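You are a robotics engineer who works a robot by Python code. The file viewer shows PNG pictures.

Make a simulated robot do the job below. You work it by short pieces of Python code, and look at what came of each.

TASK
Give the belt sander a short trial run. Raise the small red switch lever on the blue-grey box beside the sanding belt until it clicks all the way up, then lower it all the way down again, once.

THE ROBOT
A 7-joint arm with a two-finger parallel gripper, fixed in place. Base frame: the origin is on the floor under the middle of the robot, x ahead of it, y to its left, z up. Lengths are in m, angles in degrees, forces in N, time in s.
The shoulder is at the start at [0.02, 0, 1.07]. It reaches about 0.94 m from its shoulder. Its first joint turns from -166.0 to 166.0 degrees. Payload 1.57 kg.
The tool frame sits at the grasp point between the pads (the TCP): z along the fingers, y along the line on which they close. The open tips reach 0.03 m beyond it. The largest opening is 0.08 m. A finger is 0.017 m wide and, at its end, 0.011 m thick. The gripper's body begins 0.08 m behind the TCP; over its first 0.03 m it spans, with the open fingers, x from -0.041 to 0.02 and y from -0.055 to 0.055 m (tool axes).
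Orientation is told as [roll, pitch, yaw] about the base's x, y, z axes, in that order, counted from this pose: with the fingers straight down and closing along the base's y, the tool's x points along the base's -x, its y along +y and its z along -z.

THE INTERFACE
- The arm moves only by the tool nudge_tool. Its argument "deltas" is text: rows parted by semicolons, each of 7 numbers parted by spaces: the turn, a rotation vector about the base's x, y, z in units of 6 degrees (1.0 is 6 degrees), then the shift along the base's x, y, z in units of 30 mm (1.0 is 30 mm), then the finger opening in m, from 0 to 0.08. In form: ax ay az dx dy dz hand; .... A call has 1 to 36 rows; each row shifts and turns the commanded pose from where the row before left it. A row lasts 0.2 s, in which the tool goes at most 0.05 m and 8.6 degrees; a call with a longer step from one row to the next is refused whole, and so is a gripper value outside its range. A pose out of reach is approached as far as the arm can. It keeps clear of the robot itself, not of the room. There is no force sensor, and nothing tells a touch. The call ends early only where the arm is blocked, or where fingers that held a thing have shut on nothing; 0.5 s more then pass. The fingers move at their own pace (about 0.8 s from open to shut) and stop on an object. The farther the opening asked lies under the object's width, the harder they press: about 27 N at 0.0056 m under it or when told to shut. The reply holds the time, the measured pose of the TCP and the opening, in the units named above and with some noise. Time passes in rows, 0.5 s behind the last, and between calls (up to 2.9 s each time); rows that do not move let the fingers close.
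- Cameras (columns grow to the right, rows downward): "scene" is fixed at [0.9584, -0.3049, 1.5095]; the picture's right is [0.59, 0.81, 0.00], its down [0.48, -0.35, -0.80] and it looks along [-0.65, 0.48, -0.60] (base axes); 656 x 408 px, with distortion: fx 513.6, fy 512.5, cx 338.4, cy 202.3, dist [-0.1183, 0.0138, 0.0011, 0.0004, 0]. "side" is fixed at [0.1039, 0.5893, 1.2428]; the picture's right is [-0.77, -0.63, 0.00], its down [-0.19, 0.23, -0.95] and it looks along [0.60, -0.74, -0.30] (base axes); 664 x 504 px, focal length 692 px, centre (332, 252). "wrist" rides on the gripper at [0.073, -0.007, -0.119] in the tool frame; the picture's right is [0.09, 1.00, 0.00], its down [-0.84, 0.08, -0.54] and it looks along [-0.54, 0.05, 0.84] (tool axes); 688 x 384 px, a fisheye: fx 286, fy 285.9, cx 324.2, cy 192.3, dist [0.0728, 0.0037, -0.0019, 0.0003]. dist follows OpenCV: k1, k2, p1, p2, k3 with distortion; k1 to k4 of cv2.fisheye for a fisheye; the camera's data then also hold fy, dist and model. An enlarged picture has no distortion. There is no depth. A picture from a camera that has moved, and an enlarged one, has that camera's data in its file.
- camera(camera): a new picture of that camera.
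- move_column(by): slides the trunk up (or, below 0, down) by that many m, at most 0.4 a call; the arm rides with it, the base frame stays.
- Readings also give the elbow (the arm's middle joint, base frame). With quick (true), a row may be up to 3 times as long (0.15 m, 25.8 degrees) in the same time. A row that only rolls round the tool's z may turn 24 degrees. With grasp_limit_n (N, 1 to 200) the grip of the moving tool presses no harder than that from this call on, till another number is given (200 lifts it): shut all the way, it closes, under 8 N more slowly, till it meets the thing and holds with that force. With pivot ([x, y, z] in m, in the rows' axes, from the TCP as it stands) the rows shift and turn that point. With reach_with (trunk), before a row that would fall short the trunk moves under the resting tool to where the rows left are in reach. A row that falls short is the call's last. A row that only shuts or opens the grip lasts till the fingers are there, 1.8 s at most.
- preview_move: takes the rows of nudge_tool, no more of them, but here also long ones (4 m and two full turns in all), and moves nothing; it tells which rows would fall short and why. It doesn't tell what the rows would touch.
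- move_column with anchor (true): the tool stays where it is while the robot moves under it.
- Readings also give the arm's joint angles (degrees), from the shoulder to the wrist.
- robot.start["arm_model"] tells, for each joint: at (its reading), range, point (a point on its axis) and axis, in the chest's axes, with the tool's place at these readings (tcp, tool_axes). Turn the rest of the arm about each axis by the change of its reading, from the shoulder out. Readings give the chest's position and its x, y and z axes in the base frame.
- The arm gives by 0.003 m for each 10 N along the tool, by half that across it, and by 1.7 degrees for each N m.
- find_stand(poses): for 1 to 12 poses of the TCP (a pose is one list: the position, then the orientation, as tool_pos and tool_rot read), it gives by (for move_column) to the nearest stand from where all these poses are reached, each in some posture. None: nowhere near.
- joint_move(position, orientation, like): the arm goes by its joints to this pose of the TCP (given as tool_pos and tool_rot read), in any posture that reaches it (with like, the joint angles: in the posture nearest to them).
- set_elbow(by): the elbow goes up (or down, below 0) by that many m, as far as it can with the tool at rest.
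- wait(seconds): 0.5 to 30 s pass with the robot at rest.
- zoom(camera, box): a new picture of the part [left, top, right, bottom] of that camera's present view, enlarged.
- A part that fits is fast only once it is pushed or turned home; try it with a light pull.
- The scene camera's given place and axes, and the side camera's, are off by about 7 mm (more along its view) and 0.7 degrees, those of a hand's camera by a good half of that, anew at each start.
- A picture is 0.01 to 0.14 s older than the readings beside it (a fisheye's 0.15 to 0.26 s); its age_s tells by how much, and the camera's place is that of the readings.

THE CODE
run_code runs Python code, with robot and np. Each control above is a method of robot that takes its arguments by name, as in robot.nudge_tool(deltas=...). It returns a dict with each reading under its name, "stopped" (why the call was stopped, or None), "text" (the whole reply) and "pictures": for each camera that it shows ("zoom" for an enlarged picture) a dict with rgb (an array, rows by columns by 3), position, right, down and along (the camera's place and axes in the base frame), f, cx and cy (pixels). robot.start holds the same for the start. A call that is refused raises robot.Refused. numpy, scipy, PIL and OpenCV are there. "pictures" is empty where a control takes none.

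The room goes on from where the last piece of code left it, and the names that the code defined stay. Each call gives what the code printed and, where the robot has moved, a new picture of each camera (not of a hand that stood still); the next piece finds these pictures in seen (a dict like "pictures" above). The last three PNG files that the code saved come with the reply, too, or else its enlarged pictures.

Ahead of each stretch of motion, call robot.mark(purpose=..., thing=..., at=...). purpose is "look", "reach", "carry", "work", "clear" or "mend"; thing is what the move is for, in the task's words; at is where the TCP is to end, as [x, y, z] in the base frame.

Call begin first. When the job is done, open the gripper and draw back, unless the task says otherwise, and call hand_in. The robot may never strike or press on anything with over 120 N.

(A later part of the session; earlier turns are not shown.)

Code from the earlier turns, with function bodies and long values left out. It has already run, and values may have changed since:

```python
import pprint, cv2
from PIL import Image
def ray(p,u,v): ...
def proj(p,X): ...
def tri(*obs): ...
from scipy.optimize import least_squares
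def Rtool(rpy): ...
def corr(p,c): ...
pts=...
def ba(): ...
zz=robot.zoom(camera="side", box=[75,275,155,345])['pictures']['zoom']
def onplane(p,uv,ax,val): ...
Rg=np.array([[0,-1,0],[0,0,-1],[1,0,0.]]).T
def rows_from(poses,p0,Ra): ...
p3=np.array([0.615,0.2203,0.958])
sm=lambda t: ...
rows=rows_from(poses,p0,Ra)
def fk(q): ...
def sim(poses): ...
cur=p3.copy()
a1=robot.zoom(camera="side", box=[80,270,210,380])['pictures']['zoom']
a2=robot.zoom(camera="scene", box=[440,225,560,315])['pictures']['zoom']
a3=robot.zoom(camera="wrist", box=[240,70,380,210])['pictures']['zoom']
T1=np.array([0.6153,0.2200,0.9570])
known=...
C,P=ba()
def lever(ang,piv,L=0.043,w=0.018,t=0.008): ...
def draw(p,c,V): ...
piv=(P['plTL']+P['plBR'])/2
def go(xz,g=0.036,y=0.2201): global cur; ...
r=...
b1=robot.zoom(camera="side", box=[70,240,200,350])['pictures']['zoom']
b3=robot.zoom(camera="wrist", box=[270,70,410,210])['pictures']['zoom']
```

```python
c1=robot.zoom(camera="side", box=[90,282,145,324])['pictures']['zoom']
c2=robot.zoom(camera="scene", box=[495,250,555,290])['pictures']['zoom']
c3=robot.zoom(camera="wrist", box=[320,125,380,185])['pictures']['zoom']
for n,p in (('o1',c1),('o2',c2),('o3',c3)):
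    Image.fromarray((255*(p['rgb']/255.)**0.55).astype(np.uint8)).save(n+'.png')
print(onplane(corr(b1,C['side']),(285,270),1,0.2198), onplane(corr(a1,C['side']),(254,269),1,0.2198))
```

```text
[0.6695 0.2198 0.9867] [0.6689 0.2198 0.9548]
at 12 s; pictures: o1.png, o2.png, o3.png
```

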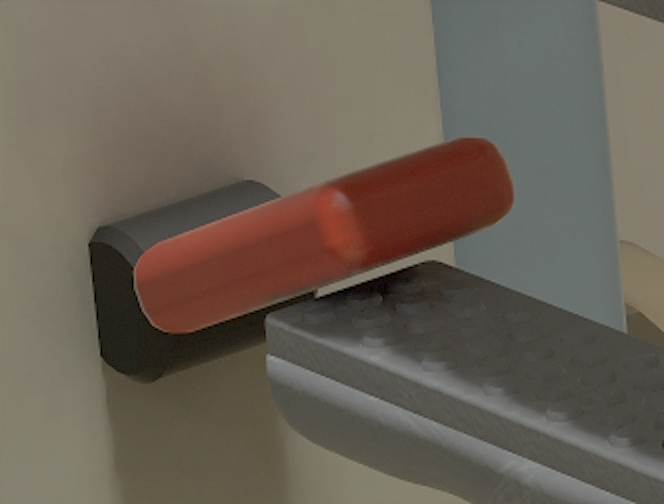

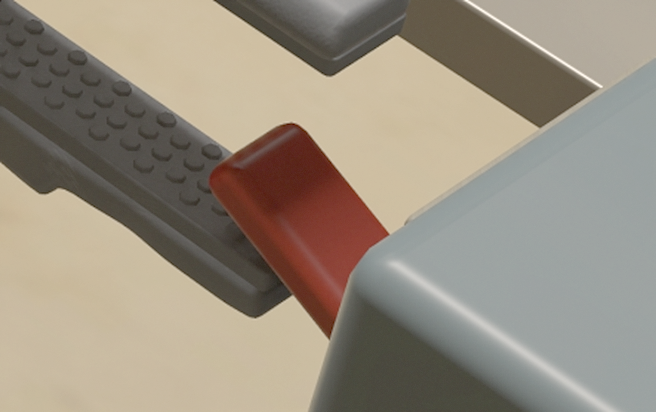

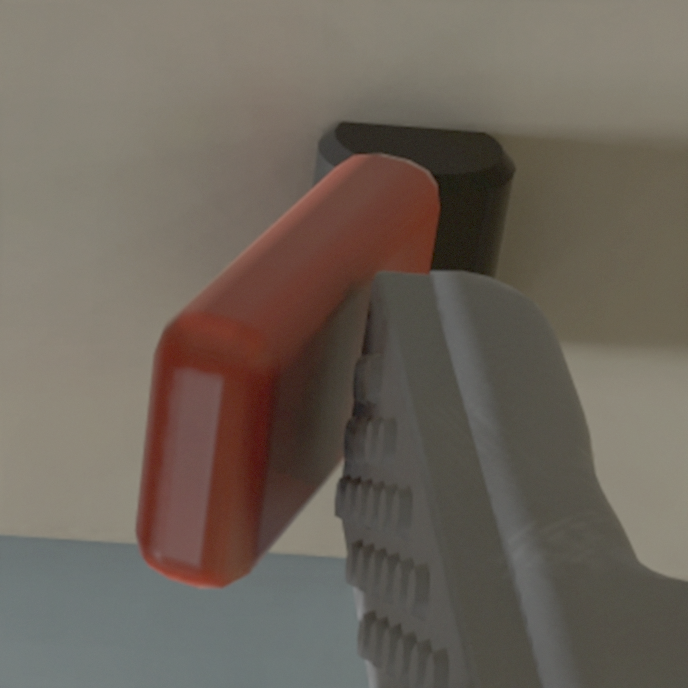

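```python
from scipy.spatial import ConvexHull
def redc(p):
    im=p['rgb'].astype(float);im=cv2.GaussianBlur(im,(0,0),1)
    m=((im[...,0]>1.75*im[...,1]+4)&(im[...,0]>25)).astype(np.uint8)
    m=cv2.morphologyEx(m,cv2.MORPH_CLOSE,np.ones((7,7)))
    cs,_=cv2.findContours(m,cv2.RETR_EXTERNAL,cv2.CHAIN_APPROX_NONE)
    return max(cs,key=cv2.contourArea)[:,0].astype(float)
dirs=np.array([[np.cos(a),np.sin(a)] for a in np.radians(np.arange(0,360,7.5))])
def supp(p,c,ang,pv,l0,L,w,t,rr):
    a=np.radians(ang);u=np.array([-np.cos(a),0,np.sin(a)]);n=np.array([np.sin(a),0,np.cos(a)])
    V=np.array([pv+u*l+n*s*(t/2-rr)+np.array([0,k*(w/2-rr),0]) for l in (l0+rr,L-rr) for s in(-1,1) for k in (-1,1)])
    q=corr(p,C[c]);uv=proj(q,V);rad=rr*p['f']/((V-q['position'])@q['along'])
    return (uv@dirs.T+rad[:,None]).max(0)
def fit(views,n):
    obs=[(redc(p)@dirs.T).max(0) for p,c,k in views]
    def res(x):
        pv=np.array([x[0],0.2198,x[1]]);r=[]
        for (p,c,k),o in zip(views,obs):
            r.extend((supp(p,c,x[7+k],pv,*x[2:7])-o)/p['f']*np.linalg.norm(pv-p['position'])*1000)
        return np.array(r)
    o=least_squares(res,[.7078,.9713,.006,.042,.016,.007,.0025]+n,loss='soft_l1',f_scale=.15,x_scale=[.001]*7+[1]*len(n))
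    print(o.x,np.std(o.fun));return o.x
X=fit([(zz,'side',0),(a1,'side',0),(b1,'side',1),(c1,'side',1)],[-22,22])
for p,uvs in ((a3,[(238,367),(546,392)]),(b3,[(81,367),(401,392)])):
    d=[ray(p,*uv)[1] for uv in uvs];print(np.degrees(np.arccos(d[0]@d[1])))
print(c3['position'],b3['position'],a3['position'],c3['along'],b3['along'],a3['along'])
```

```text
[  0.7041   0.9711   0.004    0.0396   0.0177   0.0076   0.0027 -25.1488
  24.7037] 0.1499419077713361
13.21366588897997
13.734059993195899
[0.5326 0.147  1.0039] [0.531  0.1469 1.0032] [0.4973 0.1469 0.9658] [ 0.8394  0.5406 -0.0557] [ 0.8394  0.5405 -0.0561] [ 0.8404  0.5398 -0.0485]
at 12 s; pictures: none, as the robot has not moved
```

```python
robot.mark(purpose="work",thing="small red switch lever: lower it all the way down",at=[0.650,0.2201,0.9465])
r=go([(.650,z) for z in (.995,.988,.981,.975,.969,.963,.958,.953,.949,.9465)])
d1=robot.zoom(camera="side", box=[80,270,210,380])['pictures']['zoom']
d3=robot.zoom(camera="wrist", box=[240,90,380,230])['pictures']['zoom']
```

```text
time: 14.6
tool_pos: [0.6494, 0.219, 0.945]
tool_rot: [-90.1, -0.3, 90.0]
grip_width: 0.036
joint angles: [-43.5, 54.1, -18.4, 107.7, -145.3, 65.7, 91.7]
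elbow: [0.254, 0.2082, 1.252]
joints allow a turn about the tool's z of: [110.0, -350.0]
trunk travel left (down, up): [-0.085, 0.03]
chest position: [0.0003, 0.0002, 1.0688]
chest axes: [[1.0, 0.0, 0.0], [0.0, 1.0, 0.0], [0.0, 0.0, 1.0]]
at 15 s; pictures: scene, wrist, side, 026_zoom.png, 027_zoom.png
```

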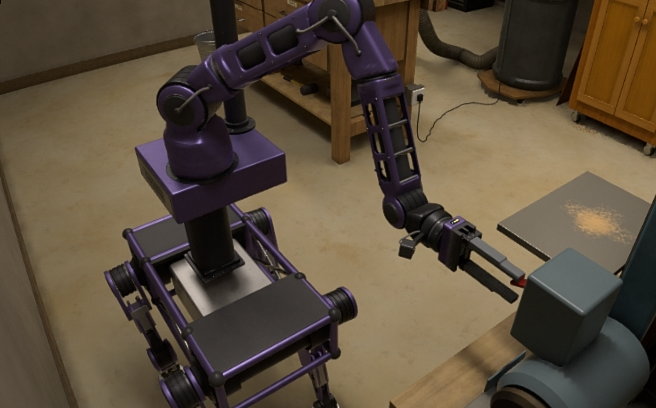

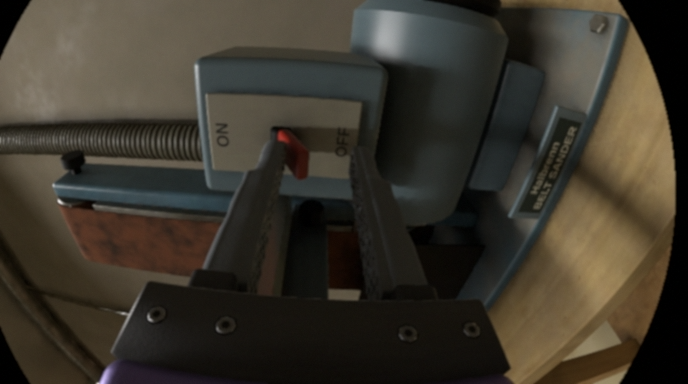

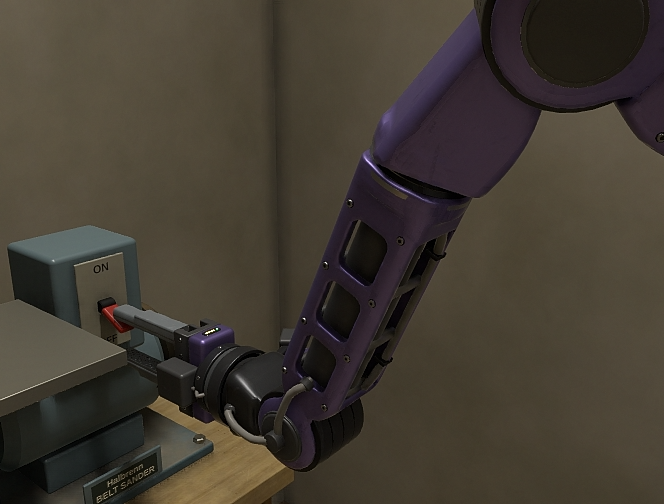

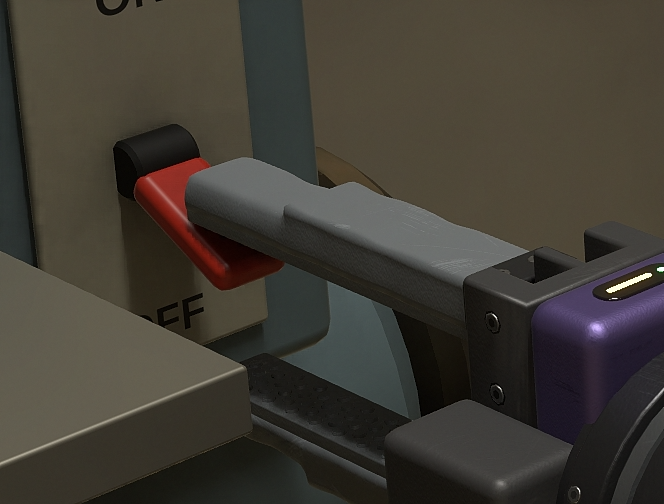

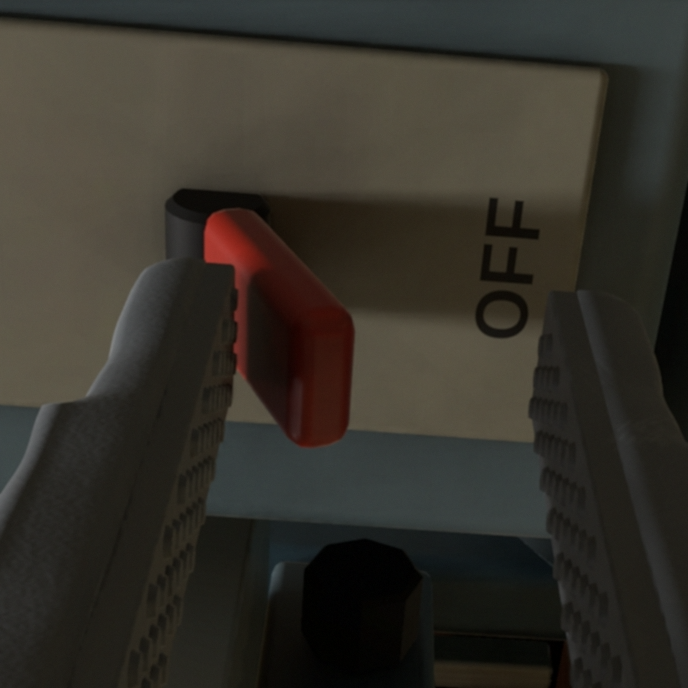

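```python
robot.mark(purpose="clear",thing="small red switch lever",at=[0.53,0.2201,0.975])
r=go([(.650-.12*sm(i/8),.9465+.0285*sm(i/8)) for i in range(1,9)],g=0.08)
e1=robot.zoom(camera="side", box=[75,275,155,345])['pictures']['zoom']
X=fit([(zz,'side',0),(a1,'side',0),(b1,'side',1),(c1,'side',1),(e1,'side',2)],[-22,22,-22])
```

```text
time: 16.8
tool_pos: [0.5302, 0.2214, 0.9737]
tool_rot: [-90.1, -0.3, 90.1]
grip_width: 0.0799
joint angles: [-52.3, 43.4, -15.9, 128.6, -138.9, 76.0, 92.5]
elbow: [0.1926, 0.2082, 1.305]
joints allow a turn about the tool's z of: [120.0, -350.0]
trunk travel left (down, up): [-0.085, 0.03]
chest position: [0.0003, 0.0002, 1.069]
chest axes: [[1.0, 0.0, 0.0], [0.0, 1.0, 0.0], [0.0, 0.0, 1.0]]
[  0.7041   0.9711   0.0041   0.0396   0.0178   0.0076   0.0027 -25.1006
  24.7358 -25.2818] 0.1443238237977595
at 17 s; pictures: scene, wrist, side, 030_zoom.png
```

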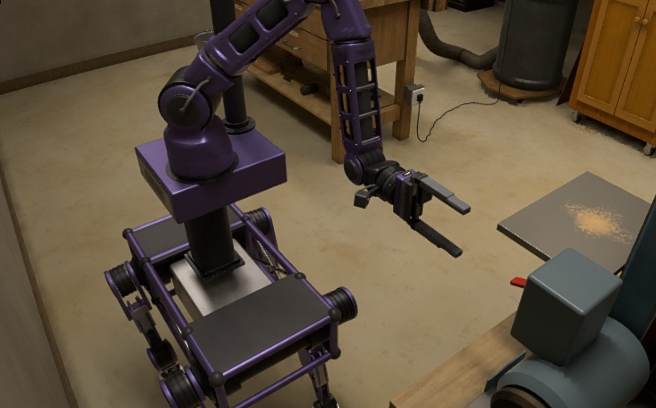

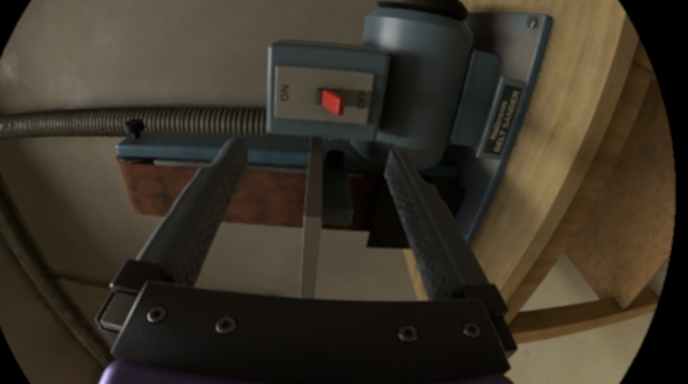

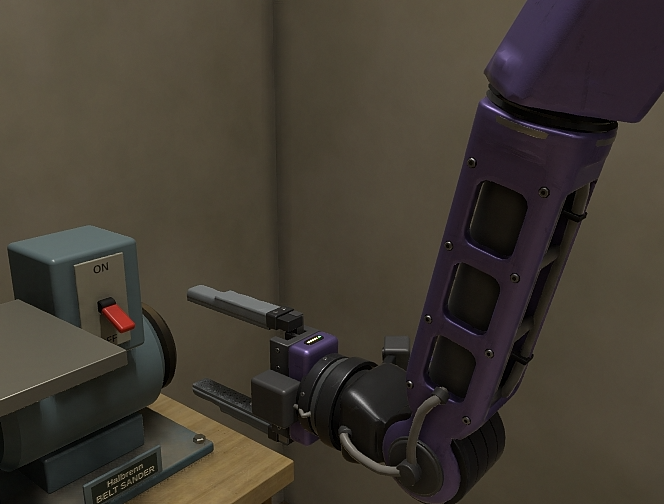

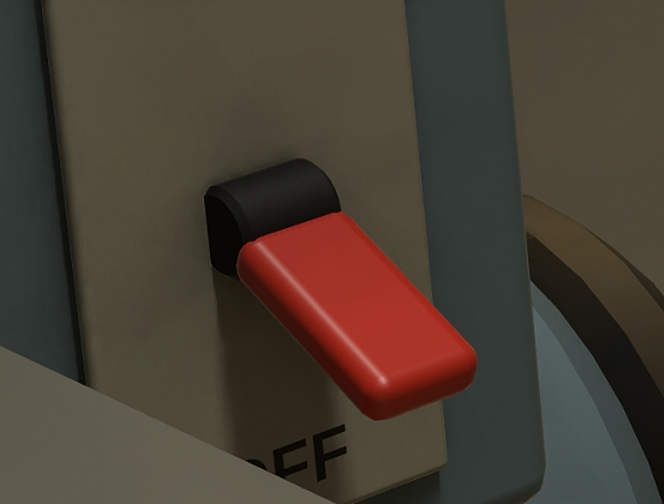

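Request:
hand_in()

```text
Handed in.
```

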